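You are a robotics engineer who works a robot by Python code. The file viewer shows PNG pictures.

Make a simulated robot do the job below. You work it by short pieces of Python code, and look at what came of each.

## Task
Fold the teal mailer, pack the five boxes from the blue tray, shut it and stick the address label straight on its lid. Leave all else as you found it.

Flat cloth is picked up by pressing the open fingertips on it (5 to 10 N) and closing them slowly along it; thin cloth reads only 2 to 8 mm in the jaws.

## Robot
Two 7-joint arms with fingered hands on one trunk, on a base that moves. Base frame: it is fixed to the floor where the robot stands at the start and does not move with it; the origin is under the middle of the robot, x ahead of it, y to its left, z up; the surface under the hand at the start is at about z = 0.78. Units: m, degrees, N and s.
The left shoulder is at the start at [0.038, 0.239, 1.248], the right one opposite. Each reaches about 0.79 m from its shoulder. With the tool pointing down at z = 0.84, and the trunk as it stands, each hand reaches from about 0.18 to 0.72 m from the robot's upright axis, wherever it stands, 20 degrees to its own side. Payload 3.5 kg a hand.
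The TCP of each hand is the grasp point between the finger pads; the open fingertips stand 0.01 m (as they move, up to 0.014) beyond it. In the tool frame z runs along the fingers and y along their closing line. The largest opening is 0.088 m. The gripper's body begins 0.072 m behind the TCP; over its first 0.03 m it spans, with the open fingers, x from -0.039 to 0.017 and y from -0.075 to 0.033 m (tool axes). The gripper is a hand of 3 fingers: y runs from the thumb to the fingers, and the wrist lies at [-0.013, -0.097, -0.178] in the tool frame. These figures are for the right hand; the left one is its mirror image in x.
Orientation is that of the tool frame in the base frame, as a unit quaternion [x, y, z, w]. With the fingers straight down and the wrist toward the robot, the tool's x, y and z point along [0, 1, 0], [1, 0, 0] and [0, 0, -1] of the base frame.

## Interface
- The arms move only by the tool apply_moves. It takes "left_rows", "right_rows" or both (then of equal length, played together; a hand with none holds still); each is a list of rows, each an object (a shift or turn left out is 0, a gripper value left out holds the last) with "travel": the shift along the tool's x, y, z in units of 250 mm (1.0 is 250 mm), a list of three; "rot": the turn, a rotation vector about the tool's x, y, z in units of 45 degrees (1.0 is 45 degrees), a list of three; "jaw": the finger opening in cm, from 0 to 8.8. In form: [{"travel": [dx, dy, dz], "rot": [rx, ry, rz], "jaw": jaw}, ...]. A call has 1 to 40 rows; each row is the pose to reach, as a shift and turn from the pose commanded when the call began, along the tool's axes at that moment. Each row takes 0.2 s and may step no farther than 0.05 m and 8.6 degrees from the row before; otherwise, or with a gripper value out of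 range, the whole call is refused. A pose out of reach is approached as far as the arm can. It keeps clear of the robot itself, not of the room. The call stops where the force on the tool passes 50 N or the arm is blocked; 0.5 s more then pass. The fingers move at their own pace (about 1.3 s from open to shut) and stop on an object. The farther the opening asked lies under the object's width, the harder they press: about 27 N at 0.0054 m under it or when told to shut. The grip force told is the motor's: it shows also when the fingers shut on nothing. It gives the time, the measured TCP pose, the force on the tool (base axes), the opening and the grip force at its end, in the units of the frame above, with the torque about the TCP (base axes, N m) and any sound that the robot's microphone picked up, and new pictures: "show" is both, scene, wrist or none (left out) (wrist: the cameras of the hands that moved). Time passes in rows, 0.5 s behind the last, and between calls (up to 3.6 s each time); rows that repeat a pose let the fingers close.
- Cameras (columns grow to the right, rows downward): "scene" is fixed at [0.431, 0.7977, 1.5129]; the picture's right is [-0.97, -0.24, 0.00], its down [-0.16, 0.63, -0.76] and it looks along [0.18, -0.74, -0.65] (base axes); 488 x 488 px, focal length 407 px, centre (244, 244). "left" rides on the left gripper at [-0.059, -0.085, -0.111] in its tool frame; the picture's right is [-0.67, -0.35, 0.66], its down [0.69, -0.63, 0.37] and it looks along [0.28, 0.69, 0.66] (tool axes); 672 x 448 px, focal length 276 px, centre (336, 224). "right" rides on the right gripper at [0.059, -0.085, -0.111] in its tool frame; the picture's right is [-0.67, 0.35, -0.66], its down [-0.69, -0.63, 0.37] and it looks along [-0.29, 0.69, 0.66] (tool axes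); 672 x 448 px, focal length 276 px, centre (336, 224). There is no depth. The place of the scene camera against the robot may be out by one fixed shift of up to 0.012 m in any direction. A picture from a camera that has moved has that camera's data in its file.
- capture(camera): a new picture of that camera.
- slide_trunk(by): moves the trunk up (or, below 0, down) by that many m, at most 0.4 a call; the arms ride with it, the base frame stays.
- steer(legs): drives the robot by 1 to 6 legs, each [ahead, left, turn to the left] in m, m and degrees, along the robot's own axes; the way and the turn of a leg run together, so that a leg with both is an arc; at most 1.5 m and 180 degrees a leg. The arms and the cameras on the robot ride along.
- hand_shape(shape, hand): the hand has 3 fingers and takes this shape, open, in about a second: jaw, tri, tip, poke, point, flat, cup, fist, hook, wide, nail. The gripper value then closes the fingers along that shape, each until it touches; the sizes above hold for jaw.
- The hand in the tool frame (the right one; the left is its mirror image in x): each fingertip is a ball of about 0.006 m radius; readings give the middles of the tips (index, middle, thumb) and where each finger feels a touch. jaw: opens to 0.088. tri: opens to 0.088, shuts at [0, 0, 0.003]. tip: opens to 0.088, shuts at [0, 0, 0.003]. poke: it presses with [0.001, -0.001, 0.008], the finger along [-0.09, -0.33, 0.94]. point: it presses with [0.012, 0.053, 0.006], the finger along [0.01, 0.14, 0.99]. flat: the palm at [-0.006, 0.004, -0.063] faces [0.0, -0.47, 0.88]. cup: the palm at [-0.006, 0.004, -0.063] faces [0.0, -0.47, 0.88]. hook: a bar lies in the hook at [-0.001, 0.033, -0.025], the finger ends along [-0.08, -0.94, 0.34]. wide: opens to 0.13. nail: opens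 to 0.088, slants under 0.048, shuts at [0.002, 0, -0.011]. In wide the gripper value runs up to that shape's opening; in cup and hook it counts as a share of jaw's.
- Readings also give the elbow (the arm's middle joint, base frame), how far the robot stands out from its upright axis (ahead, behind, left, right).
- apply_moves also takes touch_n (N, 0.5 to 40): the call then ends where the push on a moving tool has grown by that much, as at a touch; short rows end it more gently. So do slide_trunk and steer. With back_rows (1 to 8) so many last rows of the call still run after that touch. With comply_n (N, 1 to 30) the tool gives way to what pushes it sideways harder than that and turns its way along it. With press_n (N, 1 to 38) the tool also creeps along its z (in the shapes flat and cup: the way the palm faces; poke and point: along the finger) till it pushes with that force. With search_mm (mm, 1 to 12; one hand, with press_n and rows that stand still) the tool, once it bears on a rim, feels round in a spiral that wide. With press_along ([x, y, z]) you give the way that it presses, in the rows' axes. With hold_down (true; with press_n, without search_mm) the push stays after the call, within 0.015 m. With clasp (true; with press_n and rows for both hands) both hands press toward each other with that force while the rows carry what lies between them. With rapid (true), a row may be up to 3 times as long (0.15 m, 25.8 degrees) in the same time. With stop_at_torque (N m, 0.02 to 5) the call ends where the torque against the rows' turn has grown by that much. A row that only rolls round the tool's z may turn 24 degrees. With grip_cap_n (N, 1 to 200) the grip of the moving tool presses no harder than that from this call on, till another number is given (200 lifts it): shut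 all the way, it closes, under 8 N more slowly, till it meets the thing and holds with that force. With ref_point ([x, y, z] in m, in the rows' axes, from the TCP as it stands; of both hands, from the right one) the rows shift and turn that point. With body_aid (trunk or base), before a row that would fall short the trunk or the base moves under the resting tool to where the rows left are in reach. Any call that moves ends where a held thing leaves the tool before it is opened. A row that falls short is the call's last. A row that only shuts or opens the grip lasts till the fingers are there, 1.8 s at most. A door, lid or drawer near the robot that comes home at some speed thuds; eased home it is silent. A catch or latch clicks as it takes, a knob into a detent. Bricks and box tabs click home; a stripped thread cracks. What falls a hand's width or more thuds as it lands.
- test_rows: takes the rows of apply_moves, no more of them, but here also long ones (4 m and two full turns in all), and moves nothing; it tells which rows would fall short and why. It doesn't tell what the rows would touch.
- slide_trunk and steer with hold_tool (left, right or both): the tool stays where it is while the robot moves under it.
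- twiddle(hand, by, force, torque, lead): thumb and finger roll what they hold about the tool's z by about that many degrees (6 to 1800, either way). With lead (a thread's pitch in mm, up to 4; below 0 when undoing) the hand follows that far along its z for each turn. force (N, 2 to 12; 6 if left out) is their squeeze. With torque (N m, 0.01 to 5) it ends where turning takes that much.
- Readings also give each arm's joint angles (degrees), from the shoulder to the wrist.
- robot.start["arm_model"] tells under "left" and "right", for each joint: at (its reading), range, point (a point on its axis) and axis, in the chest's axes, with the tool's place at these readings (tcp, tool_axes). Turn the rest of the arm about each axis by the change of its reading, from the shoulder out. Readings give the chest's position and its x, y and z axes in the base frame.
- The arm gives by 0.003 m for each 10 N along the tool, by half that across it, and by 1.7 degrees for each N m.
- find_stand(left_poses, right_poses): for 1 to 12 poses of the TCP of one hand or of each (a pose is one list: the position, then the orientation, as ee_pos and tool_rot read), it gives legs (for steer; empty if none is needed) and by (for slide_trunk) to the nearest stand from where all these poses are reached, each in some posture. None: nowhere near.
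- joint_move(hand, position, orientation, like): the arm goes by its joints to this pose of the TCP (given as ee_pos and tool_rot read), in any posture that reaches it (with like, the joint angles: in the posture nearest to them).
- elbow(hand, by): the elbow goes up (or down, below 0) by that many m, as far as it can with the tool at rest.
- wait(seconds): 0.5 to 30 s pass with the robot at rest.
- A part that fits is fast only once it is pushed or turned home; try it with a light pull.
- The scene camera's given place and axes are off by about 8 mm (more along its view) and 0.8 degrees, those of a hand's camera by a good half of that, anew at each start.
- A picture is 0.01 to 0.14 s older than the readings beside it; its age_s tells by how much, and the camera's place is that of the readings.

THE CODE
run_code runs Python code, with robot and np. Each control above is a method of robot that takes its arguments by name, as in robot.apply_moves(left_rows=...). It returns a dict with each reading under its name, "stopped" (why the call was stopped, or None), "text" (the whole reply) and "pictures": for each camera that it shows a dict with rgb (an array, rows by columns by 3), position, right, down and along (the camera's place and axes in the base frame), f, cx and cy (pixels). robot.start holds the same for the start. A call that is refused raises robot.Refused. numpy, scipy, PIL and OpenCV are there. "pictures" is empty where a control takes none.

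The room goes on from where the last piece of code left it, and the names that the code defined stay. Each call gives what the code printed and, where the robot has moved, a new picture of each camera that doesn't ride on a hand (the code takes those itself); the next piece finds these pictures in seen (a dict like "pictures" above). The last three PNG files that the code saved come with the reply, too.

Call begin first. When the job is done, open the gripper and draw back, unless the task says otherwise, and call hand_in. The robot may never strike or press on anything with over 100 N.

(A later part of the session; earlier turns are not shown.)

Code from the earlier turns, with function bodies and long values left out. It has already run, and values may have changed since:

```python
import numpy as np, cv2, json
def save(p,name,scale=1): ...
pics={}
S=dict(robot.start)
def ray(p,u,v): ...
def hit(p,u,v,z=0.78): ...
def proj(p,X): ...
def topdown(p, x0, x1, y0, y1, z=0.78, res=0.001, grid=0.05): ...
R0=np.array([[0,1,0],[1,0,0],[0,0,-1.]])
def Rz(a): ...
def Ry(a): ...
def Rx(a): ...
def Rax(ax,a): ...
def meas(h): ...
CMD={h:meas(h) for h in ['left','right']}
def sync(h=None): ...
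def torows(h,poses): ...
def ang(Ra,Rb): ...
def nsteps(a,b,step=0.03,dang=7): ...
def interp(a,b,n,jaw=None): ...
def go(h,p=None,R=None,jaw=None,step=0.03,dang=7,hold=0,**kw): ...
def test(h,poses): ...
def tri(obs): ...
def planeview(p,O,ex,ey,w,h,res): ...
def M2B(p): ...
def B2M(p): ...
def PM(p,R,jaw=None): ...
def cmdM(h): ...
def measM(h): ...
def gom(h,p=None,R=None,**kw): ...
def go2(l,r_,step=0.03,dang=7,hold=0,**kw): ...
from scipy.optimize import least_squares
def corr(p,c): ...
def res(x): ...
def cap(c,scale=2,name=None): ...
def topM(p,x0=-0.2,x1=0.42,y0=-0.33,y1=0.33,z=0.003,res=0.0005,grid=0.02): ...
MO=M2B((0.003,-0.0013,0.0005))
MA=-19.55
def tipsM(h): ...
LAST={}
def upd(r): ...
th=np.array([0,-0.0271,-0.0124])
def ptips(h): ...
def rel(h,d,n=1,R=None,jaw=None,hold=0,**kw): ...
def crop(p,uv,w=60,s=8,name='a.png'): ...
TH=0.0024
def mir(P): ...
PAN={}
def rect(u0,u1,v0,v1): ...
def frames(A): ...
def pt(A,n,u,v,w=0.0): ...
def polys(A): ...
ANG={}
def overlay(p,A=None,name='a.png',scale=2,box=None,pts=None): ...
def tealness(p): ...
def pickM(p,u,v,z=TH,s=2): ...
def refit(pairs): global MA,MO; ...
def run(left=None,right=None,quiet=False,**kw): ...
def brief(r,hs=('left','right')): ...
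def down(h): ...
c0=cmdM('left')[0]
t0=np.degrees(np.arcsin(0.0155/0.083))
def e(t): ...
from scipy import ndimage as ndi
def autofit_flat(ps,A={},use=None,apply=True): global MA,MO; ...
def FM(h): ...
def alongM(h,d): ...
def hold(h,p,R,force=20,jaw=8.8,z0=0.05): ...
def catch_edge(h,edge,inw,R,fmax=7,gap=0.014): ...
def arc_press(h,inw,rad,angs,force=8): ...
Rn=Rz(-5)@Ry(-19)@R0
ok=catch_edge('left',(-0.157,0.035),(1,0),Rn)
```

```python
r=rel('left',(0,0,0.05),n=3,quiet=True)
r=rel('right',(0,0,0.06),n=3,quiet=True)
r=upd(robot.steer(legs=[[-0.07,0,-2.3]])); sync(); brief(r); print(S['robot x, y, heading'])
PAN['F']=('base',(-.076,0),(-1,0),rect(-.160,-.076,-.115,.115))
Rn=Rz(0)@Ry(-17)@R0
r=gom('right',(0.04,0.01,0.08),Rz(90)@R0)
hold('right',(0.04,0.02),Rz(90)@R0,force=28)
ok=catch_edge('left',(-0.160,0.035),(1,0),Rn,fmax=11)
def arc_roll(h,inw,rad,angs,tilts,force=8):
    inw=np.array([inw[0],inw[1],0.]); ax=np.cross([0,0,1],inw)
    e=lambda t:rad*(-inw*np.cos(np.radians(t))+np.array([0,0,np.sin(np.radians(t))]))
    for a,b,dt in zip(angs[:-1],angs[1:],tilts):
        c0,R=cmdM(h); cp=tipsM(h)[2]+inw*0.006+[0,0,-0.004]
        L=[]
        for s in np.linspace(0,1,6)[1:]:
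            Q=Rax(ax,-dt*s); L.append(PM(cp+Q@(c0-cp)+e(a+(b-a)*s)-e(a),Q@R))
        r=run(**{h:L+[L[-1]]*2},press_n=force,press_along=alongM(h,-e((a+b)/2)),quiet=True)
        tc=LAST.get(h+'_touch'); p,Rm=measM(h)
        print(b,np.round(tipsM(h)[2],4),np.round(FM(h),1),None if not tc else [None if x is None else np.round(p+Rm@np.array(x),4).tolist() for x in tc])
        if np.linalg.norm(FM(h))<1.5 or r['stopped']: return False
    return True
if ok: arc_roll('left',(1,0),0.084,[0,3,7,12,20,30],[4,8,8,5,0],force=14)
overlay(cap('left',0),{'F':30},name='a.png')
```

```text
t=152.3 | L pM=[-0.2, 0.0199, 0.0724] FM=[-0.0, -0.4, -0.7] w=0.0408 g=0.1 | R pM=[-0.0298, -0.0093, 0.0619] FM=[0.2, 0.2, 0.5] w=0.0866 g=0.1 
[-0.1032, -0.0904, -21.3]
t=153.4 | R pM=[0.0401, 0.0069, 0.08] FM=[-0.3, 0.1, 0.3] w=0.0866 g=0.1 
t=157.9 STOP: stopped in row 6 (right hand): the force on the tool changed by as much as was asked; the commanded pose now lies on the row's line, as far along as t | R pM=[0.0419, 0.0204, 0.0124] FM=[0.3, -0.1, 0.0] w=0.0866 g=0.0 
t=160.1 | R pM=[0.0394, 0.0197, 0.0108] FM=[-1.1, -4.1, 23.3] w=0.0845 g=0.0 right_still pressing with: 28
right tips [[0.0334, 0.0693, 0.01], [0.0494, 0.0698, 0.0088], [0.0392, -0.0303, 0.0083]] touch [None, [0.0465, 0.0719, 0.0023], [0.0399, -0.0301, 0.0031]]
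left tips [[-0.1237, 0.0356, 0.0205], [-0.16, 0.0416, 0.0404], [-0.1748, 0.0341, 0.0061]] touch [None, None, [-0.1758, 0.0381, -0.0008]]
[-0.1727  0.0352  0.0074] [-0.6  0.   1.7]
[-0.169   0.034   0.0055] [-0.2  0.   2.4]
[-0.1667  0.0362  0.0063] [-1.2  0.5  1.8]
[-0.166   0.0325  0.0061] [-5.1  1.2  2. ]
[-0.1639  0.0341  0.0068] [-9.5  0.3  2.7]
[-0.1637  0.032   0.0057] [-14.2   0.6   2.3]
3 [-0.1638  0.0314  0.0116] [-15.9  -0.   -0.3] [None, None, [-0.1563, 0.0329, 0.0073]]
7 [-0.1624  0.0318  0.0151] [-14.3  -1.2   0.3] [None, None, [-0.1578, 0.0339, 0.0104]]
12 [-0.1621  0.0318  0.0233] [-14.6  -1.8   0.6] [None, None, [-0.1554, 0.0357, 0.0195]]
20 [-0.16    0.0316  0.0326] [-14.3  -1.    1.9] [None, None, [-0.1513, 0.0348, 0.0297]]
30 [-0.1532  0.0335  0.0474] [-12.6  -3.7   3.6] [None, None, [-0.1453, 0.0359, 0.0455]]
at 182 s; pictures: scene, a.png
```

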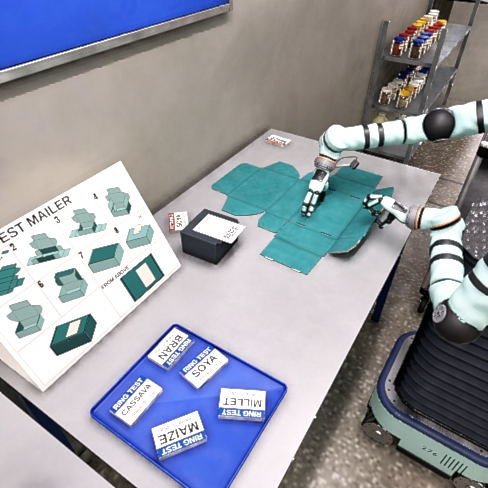

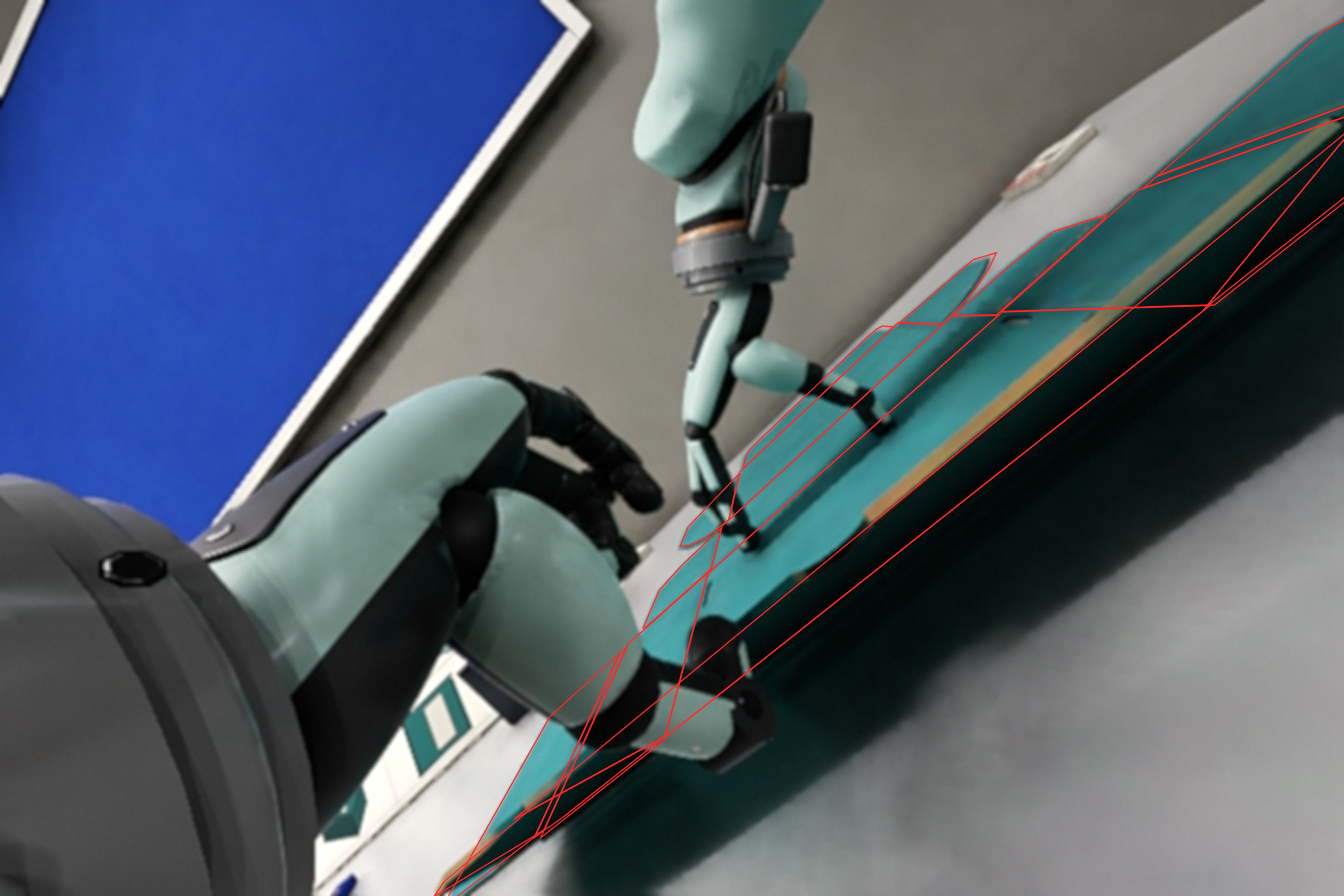

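```python
arc_roll('left',(1,0),0.084,[32,43,55],[0,0],force=5)
Rn=cmdM('left')[1]; t=np.array([0,-0.0271,-0.0124])
def fw(th_,r=0.073,d=0.011,v=0.035):
    a=np.radians(th_); return np.array([-0.074-r*np.cos(a)-d*np.sin(a),v,TH+r*np.sin(a)-d*np.cos(a)])
def follow(h,pts,R,t,hold=2,**kw):
    L=[];a=CMD[h]
    for i,q in enumerate(pts):
        Ri=R[i] if isinstance(R,list) else R
        b=PM(np.asarray(q)-Ri@t,Ri); L+=interp(a,b,nsteps(a,b,kw.get('step',0.008),5)); a=b
    kw.pop('step',None)
    r=run(**{h:L+[L[-1]]*hold},quiet=True,**kw)
    tc=LAST.get(h+'_touch'); p,Rm=measM(h)
    print(h[0],np.round(p+Rm@t,4),'F',np.round(FM(h),1),None if not tc else [None if x is None else np.round(p+Rm@np.array(x),4).tolist() for x in tc],[l for l in r['text'].split('\n') if 'sound' in l or 'heard' in l or 'short' in l])
    return r
follow('left',[fw(60,0.082),fw(66,0.078),fw(72,0.074)],Rn,t)
for a in (80,90,100):
    follow('left',[fw(a-5),fw(a)],Rn,t)
overlay(cap('left',0),{'F':100},name='a.png')
for a in (90,80,70,60,50):
    follow('left',[fw(a+5),fw(a)],Rn,t,hold=3)
overlay(cap('left',0),{'F':70},name='b.png')
overlay(cap('right',0),{'F':70},name='c.png')
```

```text
43 [-0.1342  0.0357  0.0542] [0.2 0.3 0.2] None
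l [-0.1079  0.0353  0.0693] F [-0.   0.4 -0.2] None []
l [-0.0977  0.0351  0.0721] F [ 0.4 -0.2 -0.1] None []
l [-0.0849  0.0365  0.0764] F [ 0.1 -0.2 -0.3] None []
l [-0.072   0.0341  0.0772] F [ 0.2 -0.5 -0.1] None []
l [-0.085   0.0343  0.0734] F [-0.2  0.4  0.5] None []
l [-0.0968  0.0351  0.0716] F [0.3 0.3 0. ] None []
l [-0.1106  0.0346  0.0679] F [-0.  -0.3 -0. ] None []
l [-0.1201  0.0348  0.0606] F [-0.3  0.1  0.2] None []
l [-0.1281  0.0344  0.052 ] F [ 0.1 -0.6 -0.1] None []
at 200 s; pictures: scene, a.png, b.png, c.png
```

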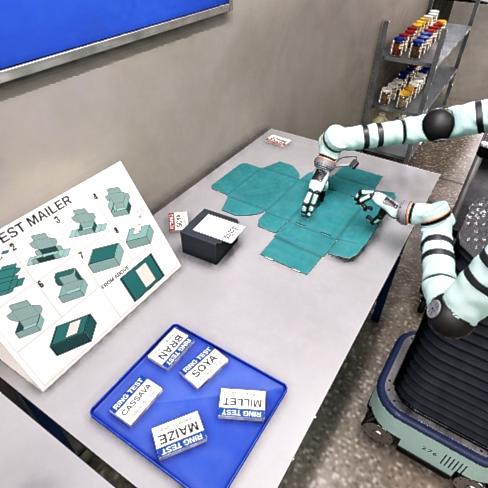

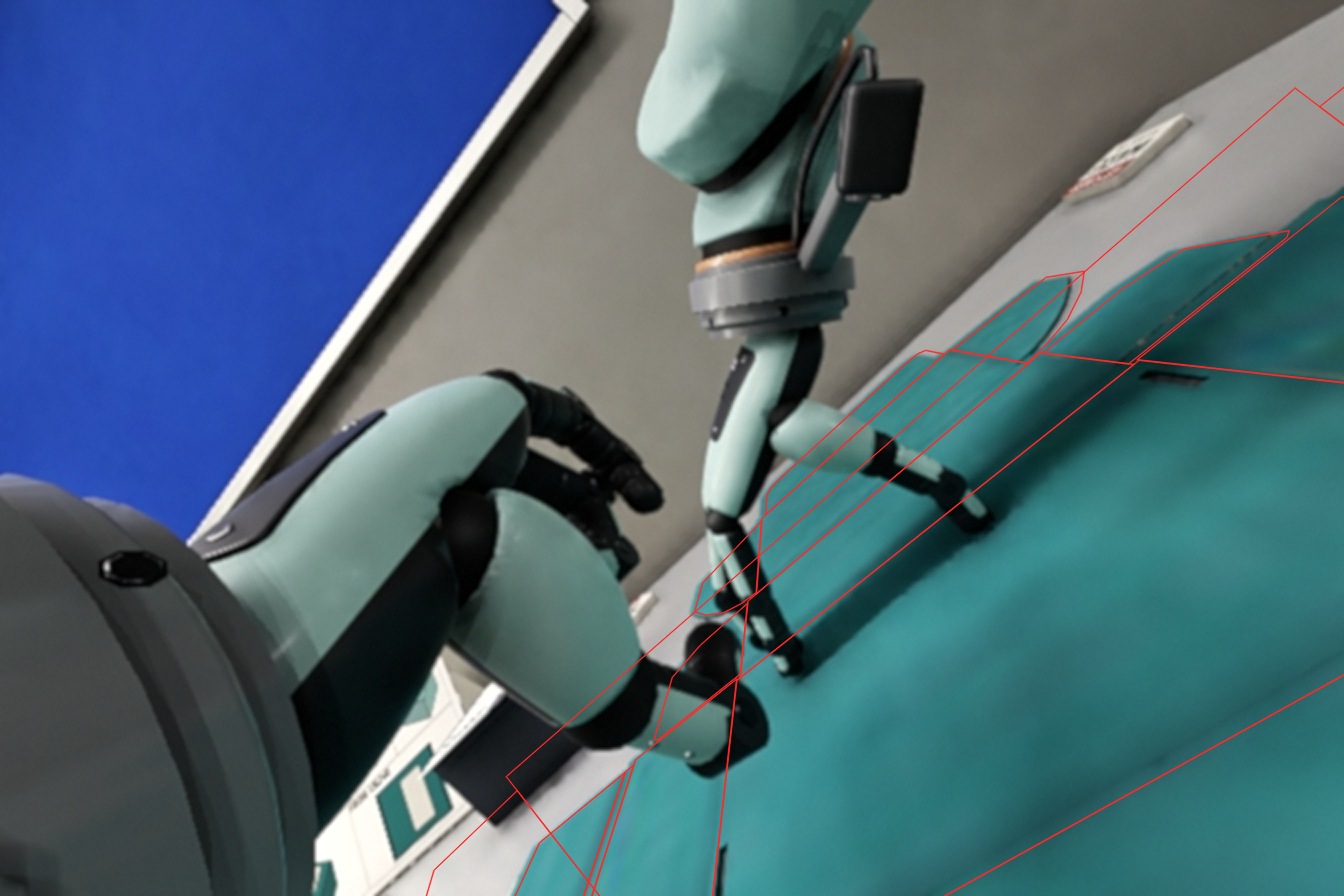

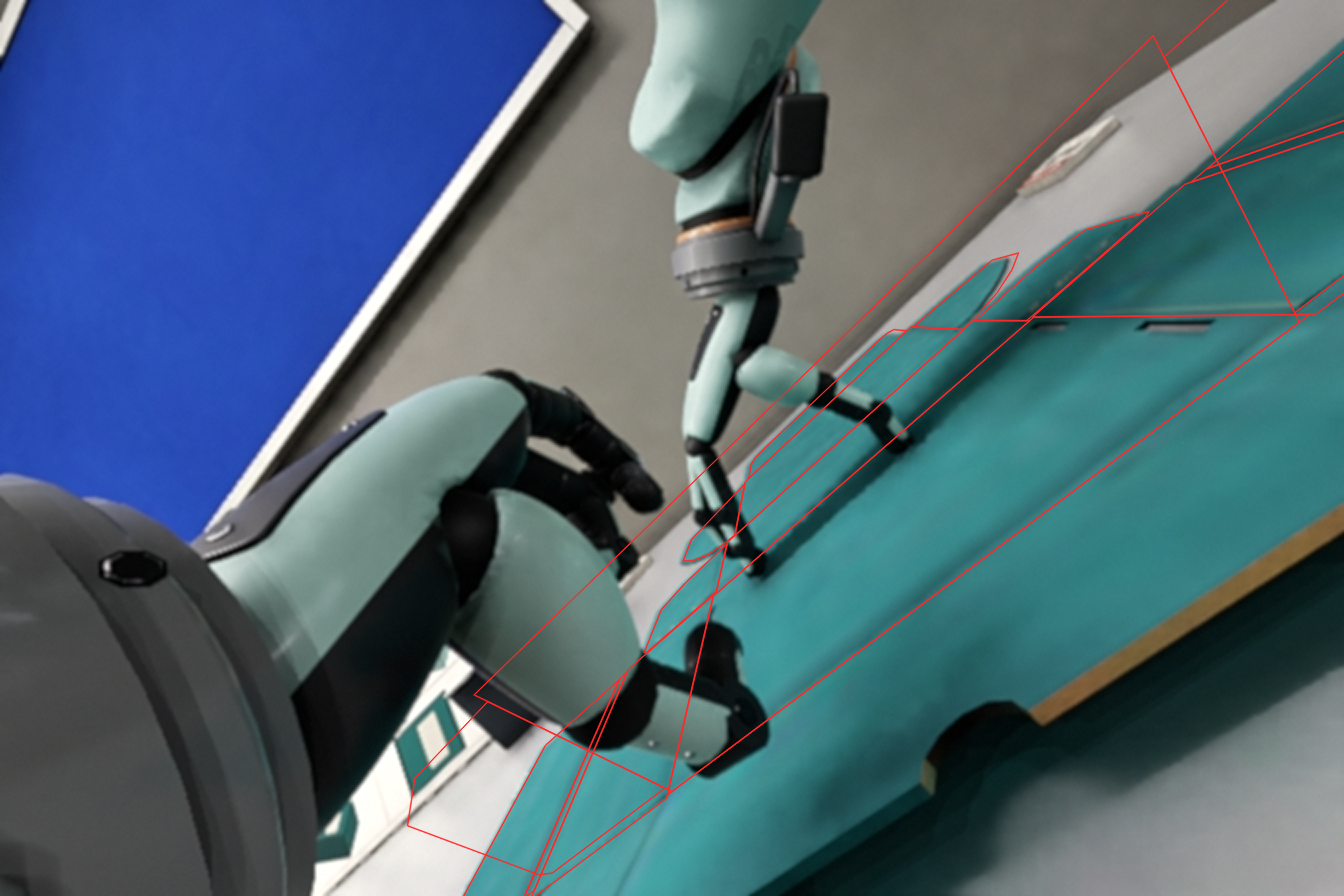

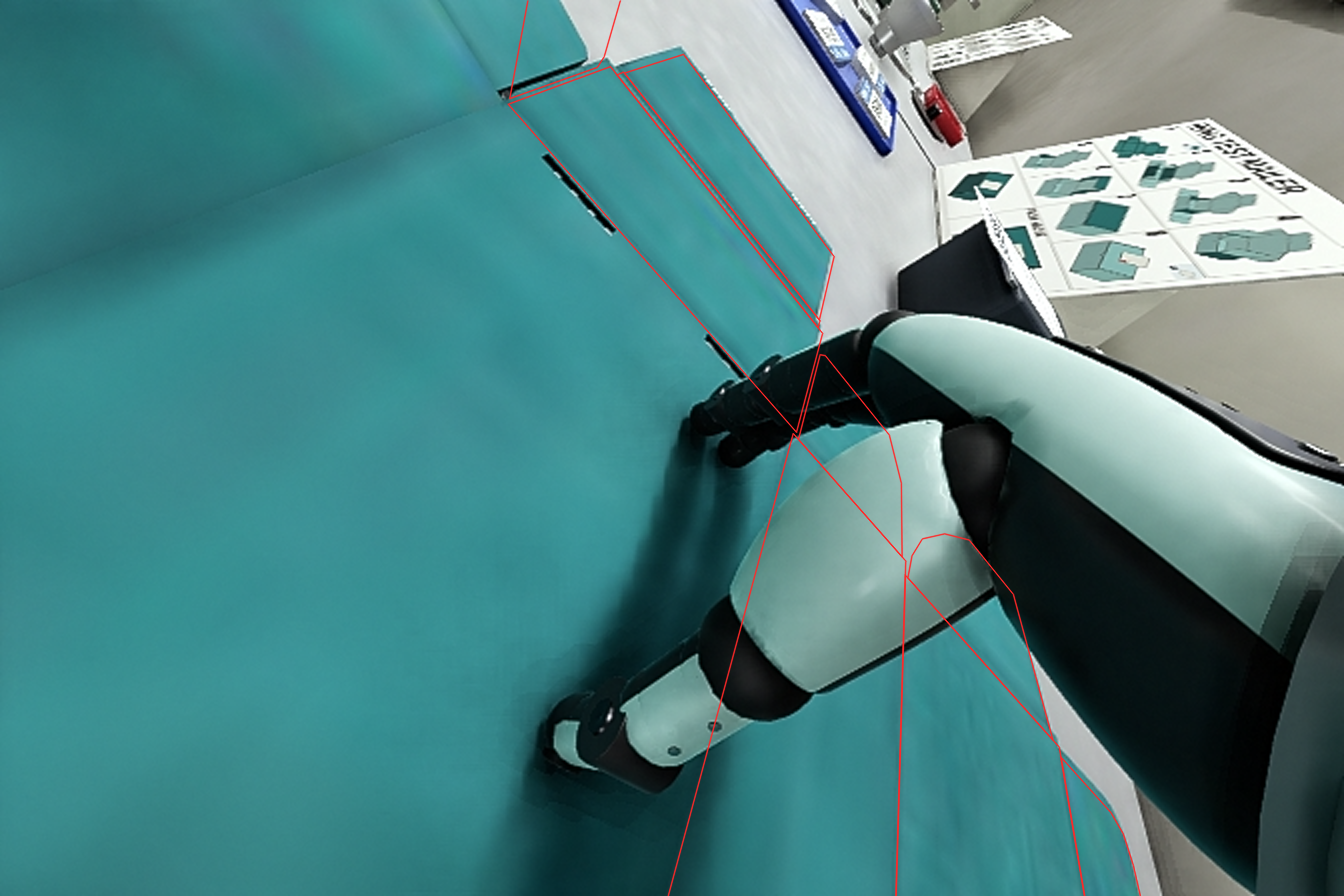

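```python
def fit_ang(obsl,keys,A=None,pose=False,show=True):
    # obsl: (pic,panel,u,v,w,px,py) with px in the 2x picture
    global MO,MA
    A=dict(ANG if A is None else A)
    def f(x):
        B=dict(A); B.update(zip(keys,x)); d=x[len(keys):] if pose else np.zeros(3)
        out=[]
        for p,n,u,v,w,px,py in obsl:
            q=Rz(d[2])@pt(B,n,u,v,w)+[d[0]/1000,d[1]/1000,0]
            out+=list(proj(p,M2B(q))-np.array([px,py])/2)
        return np.array(out)
    s=least_squares(f,[A.get(k,0) for k in keys]+([0,0,0] if pose else []))
    if show: print(dict(zip(keys,np.round(s.x,1))),np.round(s.x[len(keys):],1),'res',np.round(s.fun,1).tolist())
    ANG.update(zip(keys,s.x))
    if pose: d=s.x[len(keys):]; MO=M2B((d[0]/1000,d[1]/1000,0)); MA+=d[2]
pl=pics['left']
fit_ang([(pl,'F',-.160,-.0115,0,1030,708),(pl,'F',-.160,.0115,0,921,762)],['F'],{'F':20})
print(pt(ANG,'F',-.16,0,-TH))
```

```text
{'F': np.float64(15.2)} [] res [-7.3, 3.0, -10.1, 12.6]
[-0.15768613  0.          0.02212652]
at 200 s; pictures: none, as the robot has not moved
```

```python
Rn=Ry(-24)@R0
follow('left',[(-0.15,0.04,0.06),(-0.185,0.04,0.045),(-0.185,0.04,0.012)],[cmdM('left')[1],Rn,Rn],t,step=0.015)
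follow('left',[(-0.150,0.04,0.010)],Rn,t,step=0.005)
fwv=lambda a,r=0.072:fw(a,r,v=0.04)
Rf=Ry(-35)@R0
follow('left',[fwv(20),fwv(25),fwv(30)],[Rn,Ry(-29)@R0,Rf],t)
for a in (45,60):
    follow('left',[fwv(a-10),fwv(a-5),fwv(a)],Rf,t)
overlay(cap('left',0),{'F':60},name='a.png')
```

```text
l [-0.1851  0.0412  0.0109] F [-0.3 -0.  -0.2] None []
l [-0.15    0.0411  0.0096] F [-0.1 -0.1 -0.5] [None, None, [-0.148, 0.0412, 0.0155]] []
l [-0.1429  0.0375  0.0293] F [-0.7  0.4 -2.6] [None, None, [-0.1396, 0.0374, 0.0329]] []
l [-0.1336  0.0384  0.0442] F [-1.7  1.2 -4.1] [None, None, [-0.1296, 0.0356, 0.0475]] []
l [-0.1215  0.0399  0.0592] F [-1.8  0.6 -3.4] [None, None, [-0.1165, 0.0363, 0.0617]] []
at 212 s; pictures: scene, a.png
```

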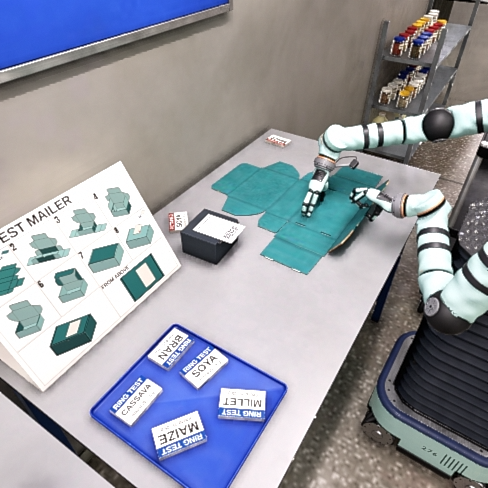

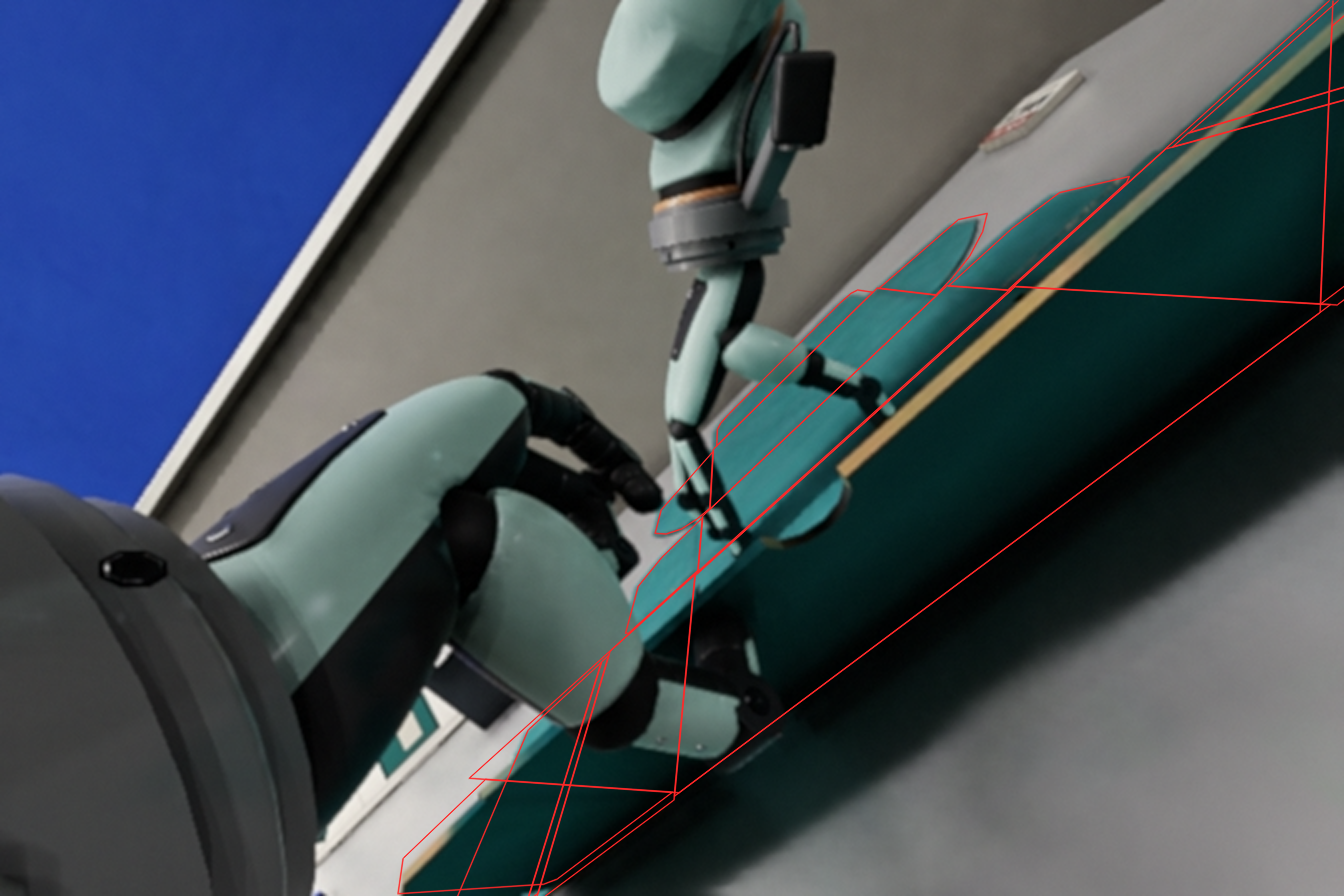

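```python
fwv=lambda a,r=0.072:fw(a,r,d=0.009,v=0.04)
for a in (75,90,105):
    follow('left',[fwv(a-10),fwv(a-5),fwv(a)],Rf,t)
overlay(cap('left',0),{'F':105},name='a.png')
for a in (97,89,81,73,65):
    follow('left',[fwv(a+4),fwv(a)],Rf,t,hold=3)
overlay(cap('left',0),{'F':80},name='b.png')
overlay(cap('right',0),{'F':80},name='c.png')
```

```text
l [-0.103   0.0392  0.0692] F [-3.  -0.8 -2.3] [None, None, [-0.0965, 0.0365, 0.0644]] []
l [-0.084   0.0398  0.075 ] F [-2.9  0.2 -1.6] [None, None, [-0.0764, 0.038, 0.072]] []
l [-0.0644  0.0383  0.0735] F [-2.8  0.4 -0.8] [None, None, [-0.0574, 0.0376, 0.0695]] []
l [-0.076   0.0406  0.0739] F [-1.4  0.1  1.4] [None, None, [-0.068, 0.0387, 0.0703]] []
l [-0.085   0.0389  0.0752] F [-1.6  0.3 -0.2] [None, None, [-0.078, 0.0372, 0.0715]] []
l [-0.0957  0.0385  0.0716] F [-0.8  0.   0.2] [None, None, [-0.0883, 0.0375, 0.0677]] []
l [-0.1048  0.0384  0.0681] F [-0.3 -0.2  0.2] None []
l [-0.1132  0.0395  0.0641] F [-0.3  0.3  0.2] None []
at 227 s; pictures: scene, a.png, b.png, c.png
```

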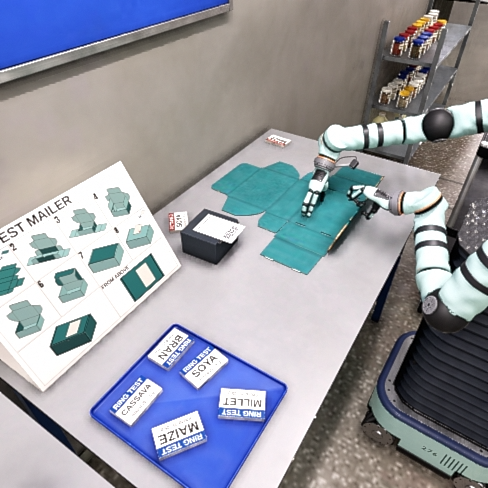

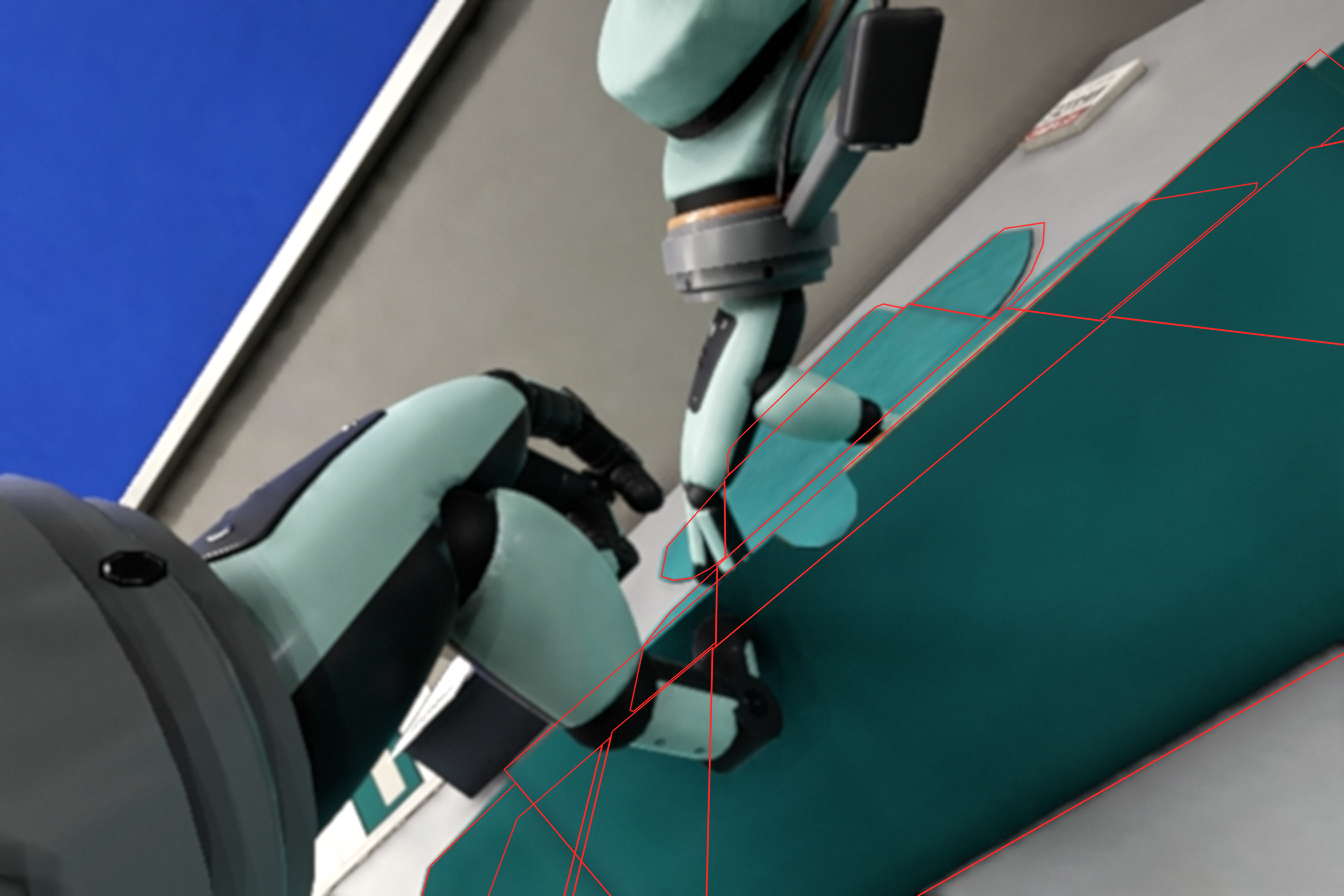

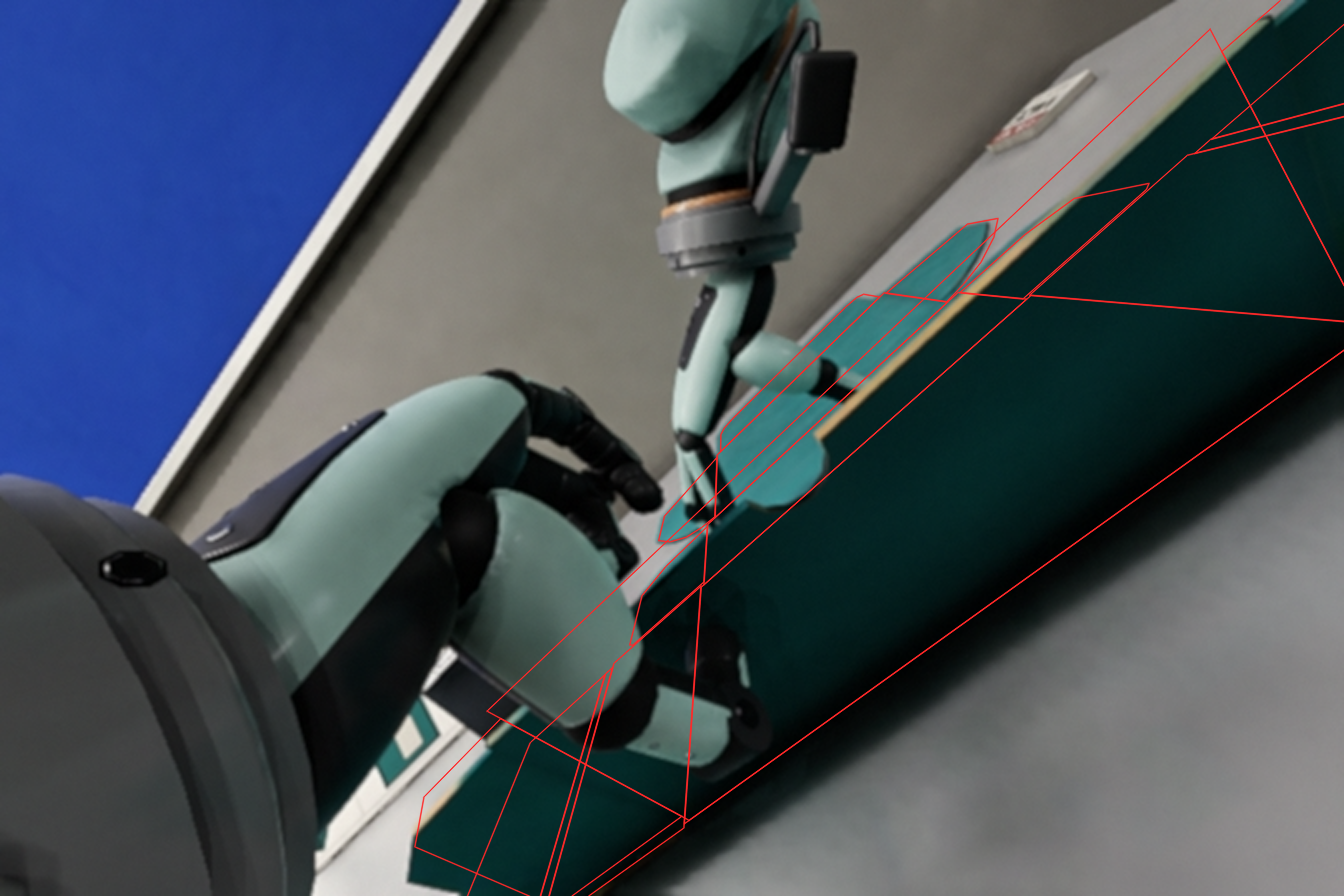

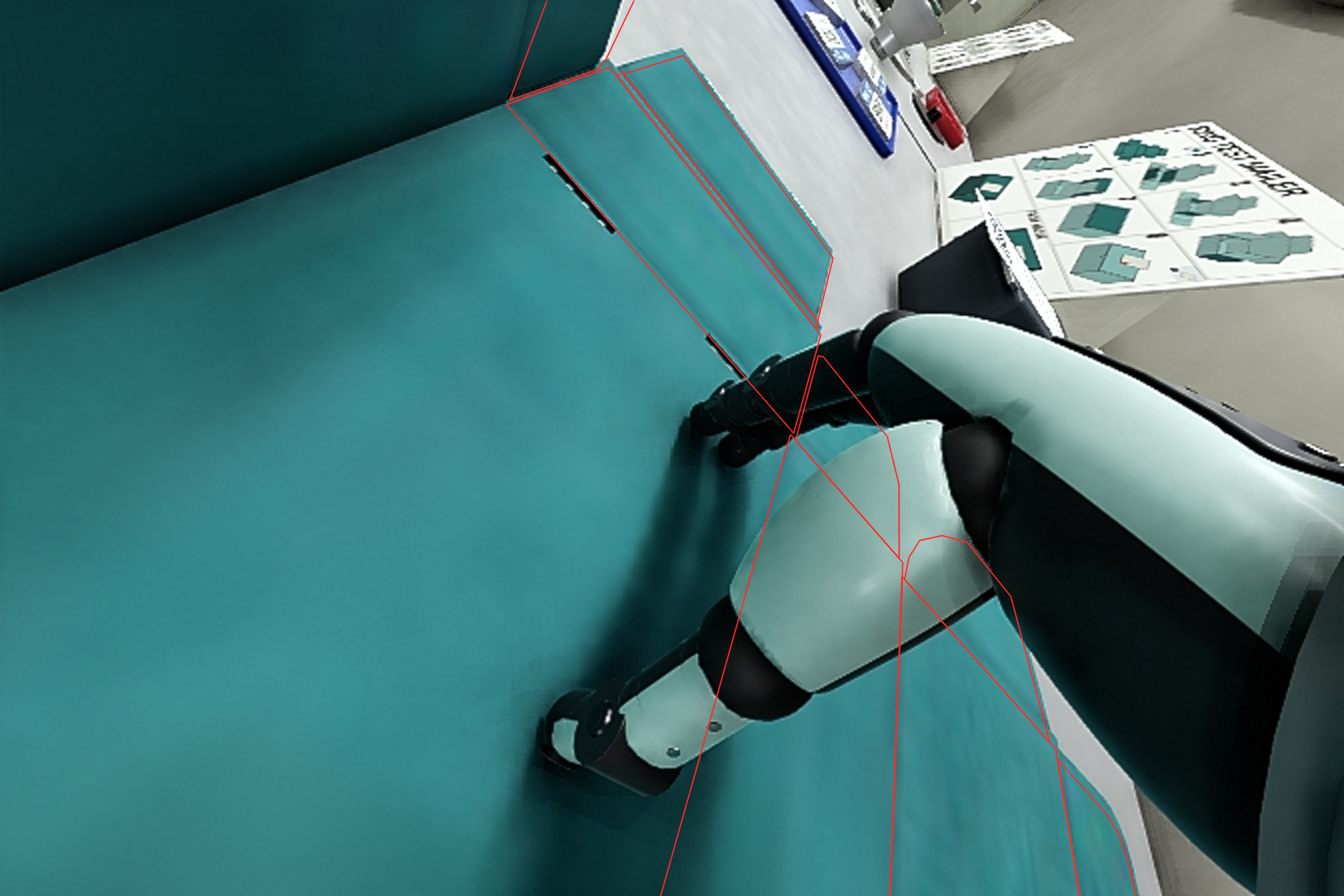

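```python
follow('left',[fwv(a) for a in range(70,116,5)],Rf,t)
follow('left',[fwv(118),fwv(122)],Rf,t,hold=5)
overlay(cap('right',0),{'F':121},name='a.png')
for a in (105,97,92,87,80):
    follow('left',[fwv(a+3),fwv(a)],Rf,t,hold=3)
overlay(cap('left',0),{'F':90},name='b.png')
overlay(cap('right',0),{'F':90},name='c.png')
```

```text
l [-0.0519  0.0402  0.0718] F [-3.8  0.4 -1.7] [None, None, [-0.0448, 0.0417, 0.0685]] []
l [-0.0441  0.0399  0.0695] F [-2.6  0.9  1.1] [None, None, [-0.0348, 0.0393, 0.0661]] []
l [-0.0636  0.0396  0.0733] F [-0.9 -0.5  0.5] [None, None, [-0.057, 0.0399, 0.0697]] []
l [-0.0739  0.041   0.0749] F [-0.5  0.5 -0.2] [None, None, [-0.066, 0.0419, 0.0713]] []
l [-0.079   0.0397  0.0743] F [-0.7 -0.1 -0.1] [None, None, [-0.0701, 0.042, 0.0711]] []
l [-0.0875  0.04    0.0735] F [-0.2 -0.1 -0.1] None []
l [-0.0939  0.0395  0.0703] F [ 0.  -0.   0.4] None []
at 243 s; pictures: scene, a.png, b.png, c.png
```

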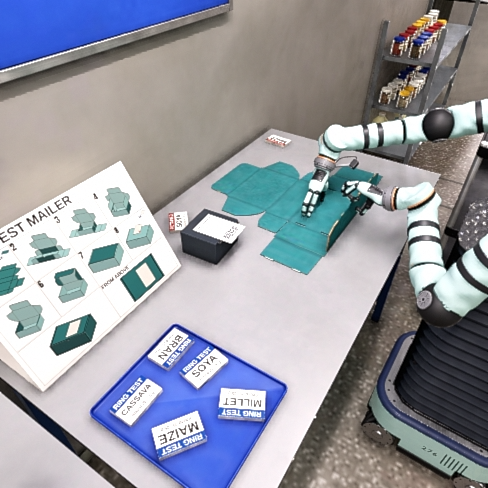

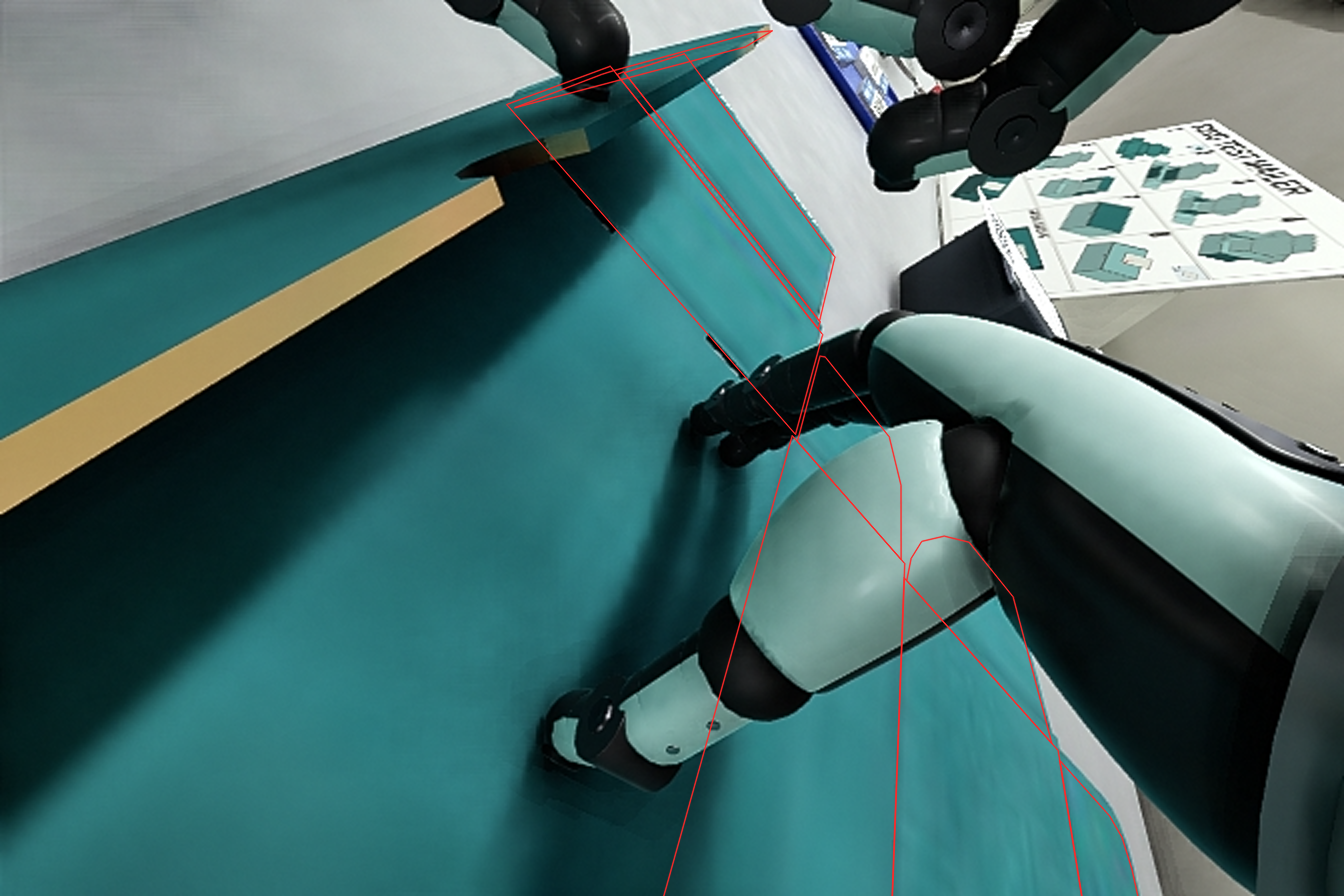

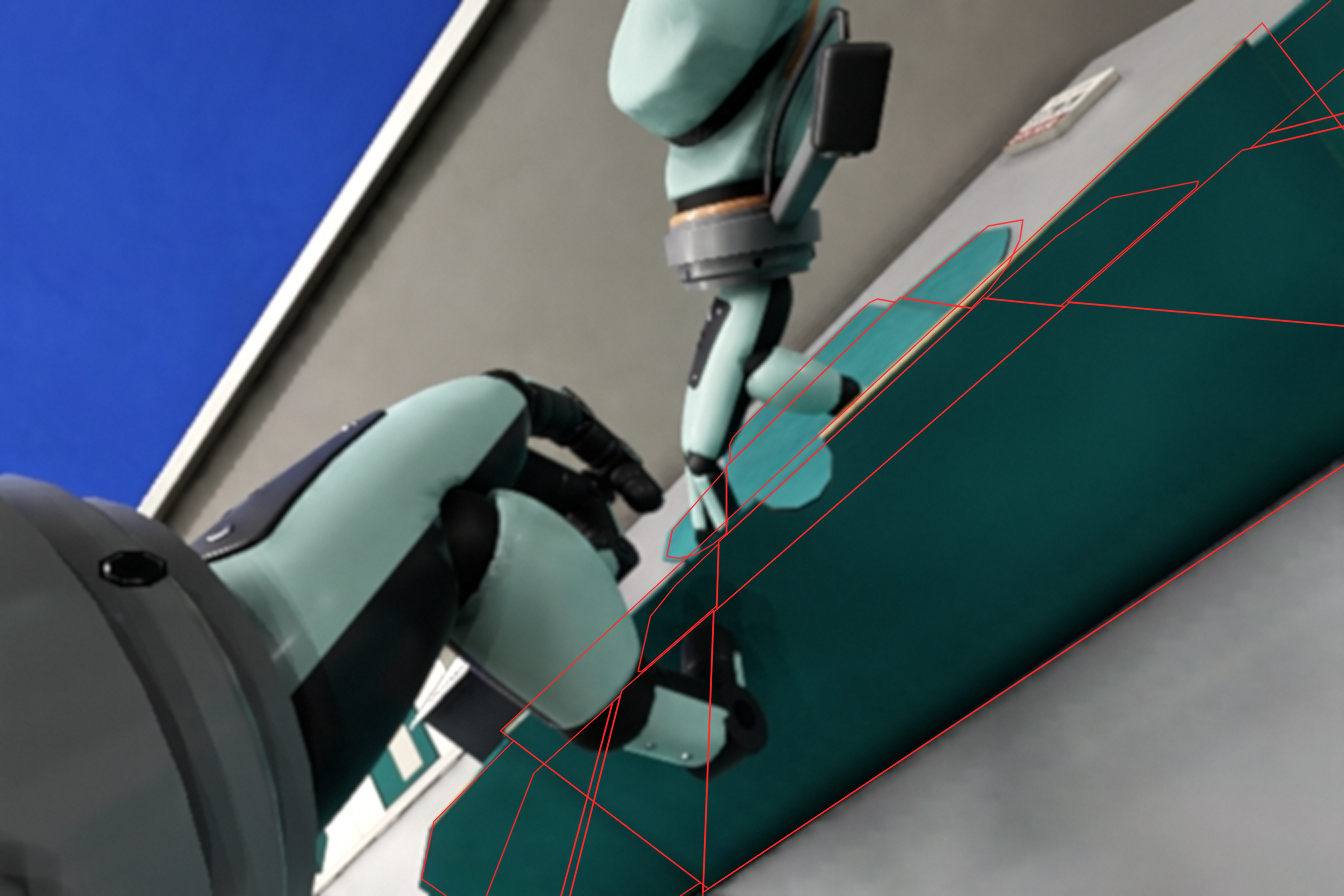

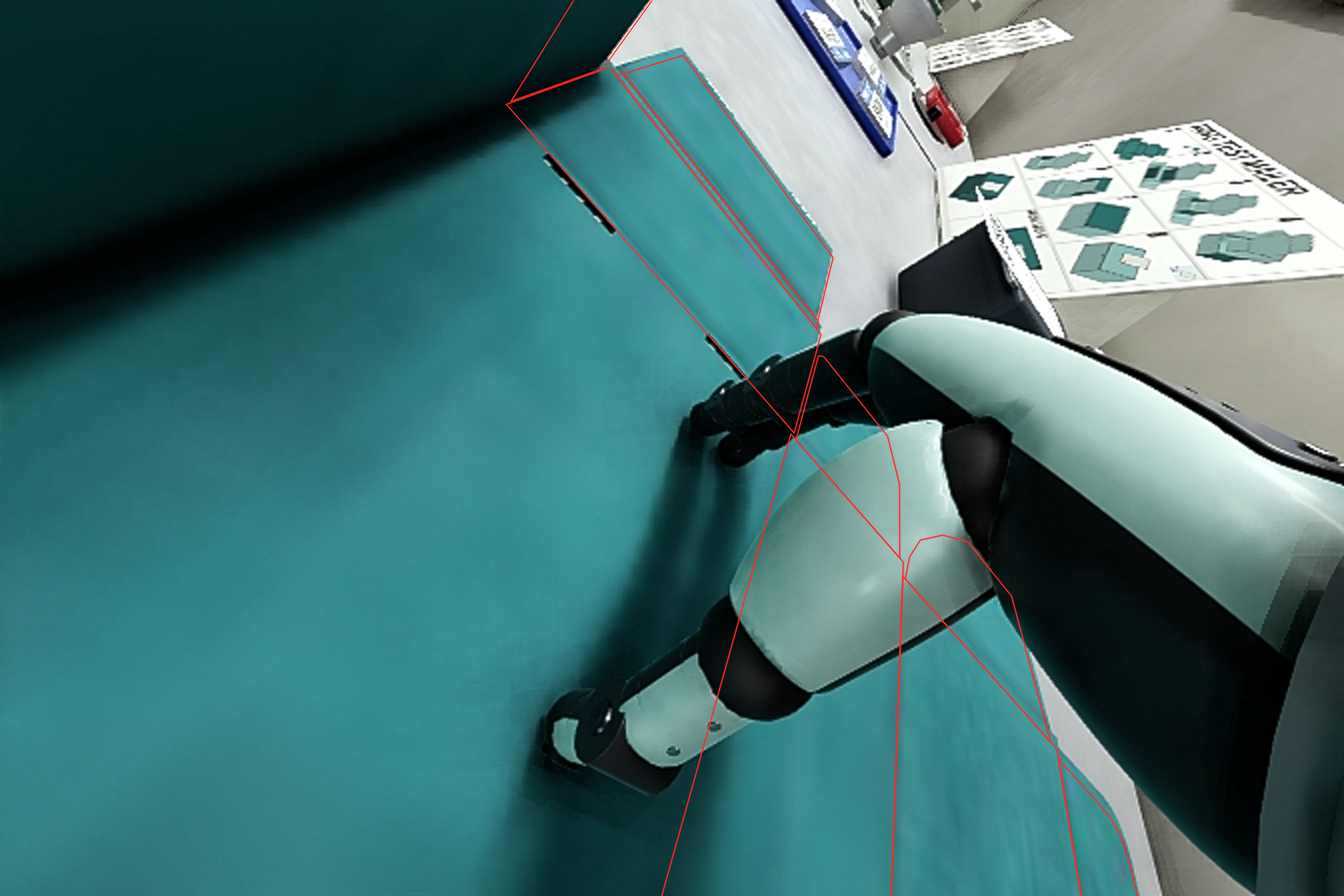

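```python
ANG['F']=89
TH=0.003
follow('left',[(-0.11,0.04,0.075),(-0.12,0.06,0.13)],Rf,t,step=0.02,hold=0)
r=rel('right',(0,0,0.12),n=5,quiet=True)
r=upd(robot.hand_shape(shape='jaw',hand='left'))
r=go2(((-0.06,0.17,0.22),Ry(10)@R0,8.8),((-0.06,-0.17,0.22),Ry(10)@R0,8.8),hold=2)
autofit_flat([cap('left',0),cap('right',0)],use=['B','lid','tuck','WL','WR','BeL','BeR','IL','IR'])
overlay(pics['left'],name='a.png');overlay(pics['right'],name='b.png')
```

```text
l [-0.1197  0.0605  0.1299] F [0.4 0.1 0.2] None []
  !! off target right [ 0.0031  0.0044 -0.0122] 2.5
t=253.4 | L pM=[-0.0597, 0.1703, 0.2212] FM=[-0.1, -0.2, -0.1] w=0.0803 g=0.0 | R pM=[-0.0601, -0.169, 0.2154] FM=[-0.0, -0.3, 0.0] w=0.0867 g=0.2 
fit [0.0036 0.0007] 0.9 n 253 mad 0.0004
at 254 s; pictures: scene, a.png, b.png
```

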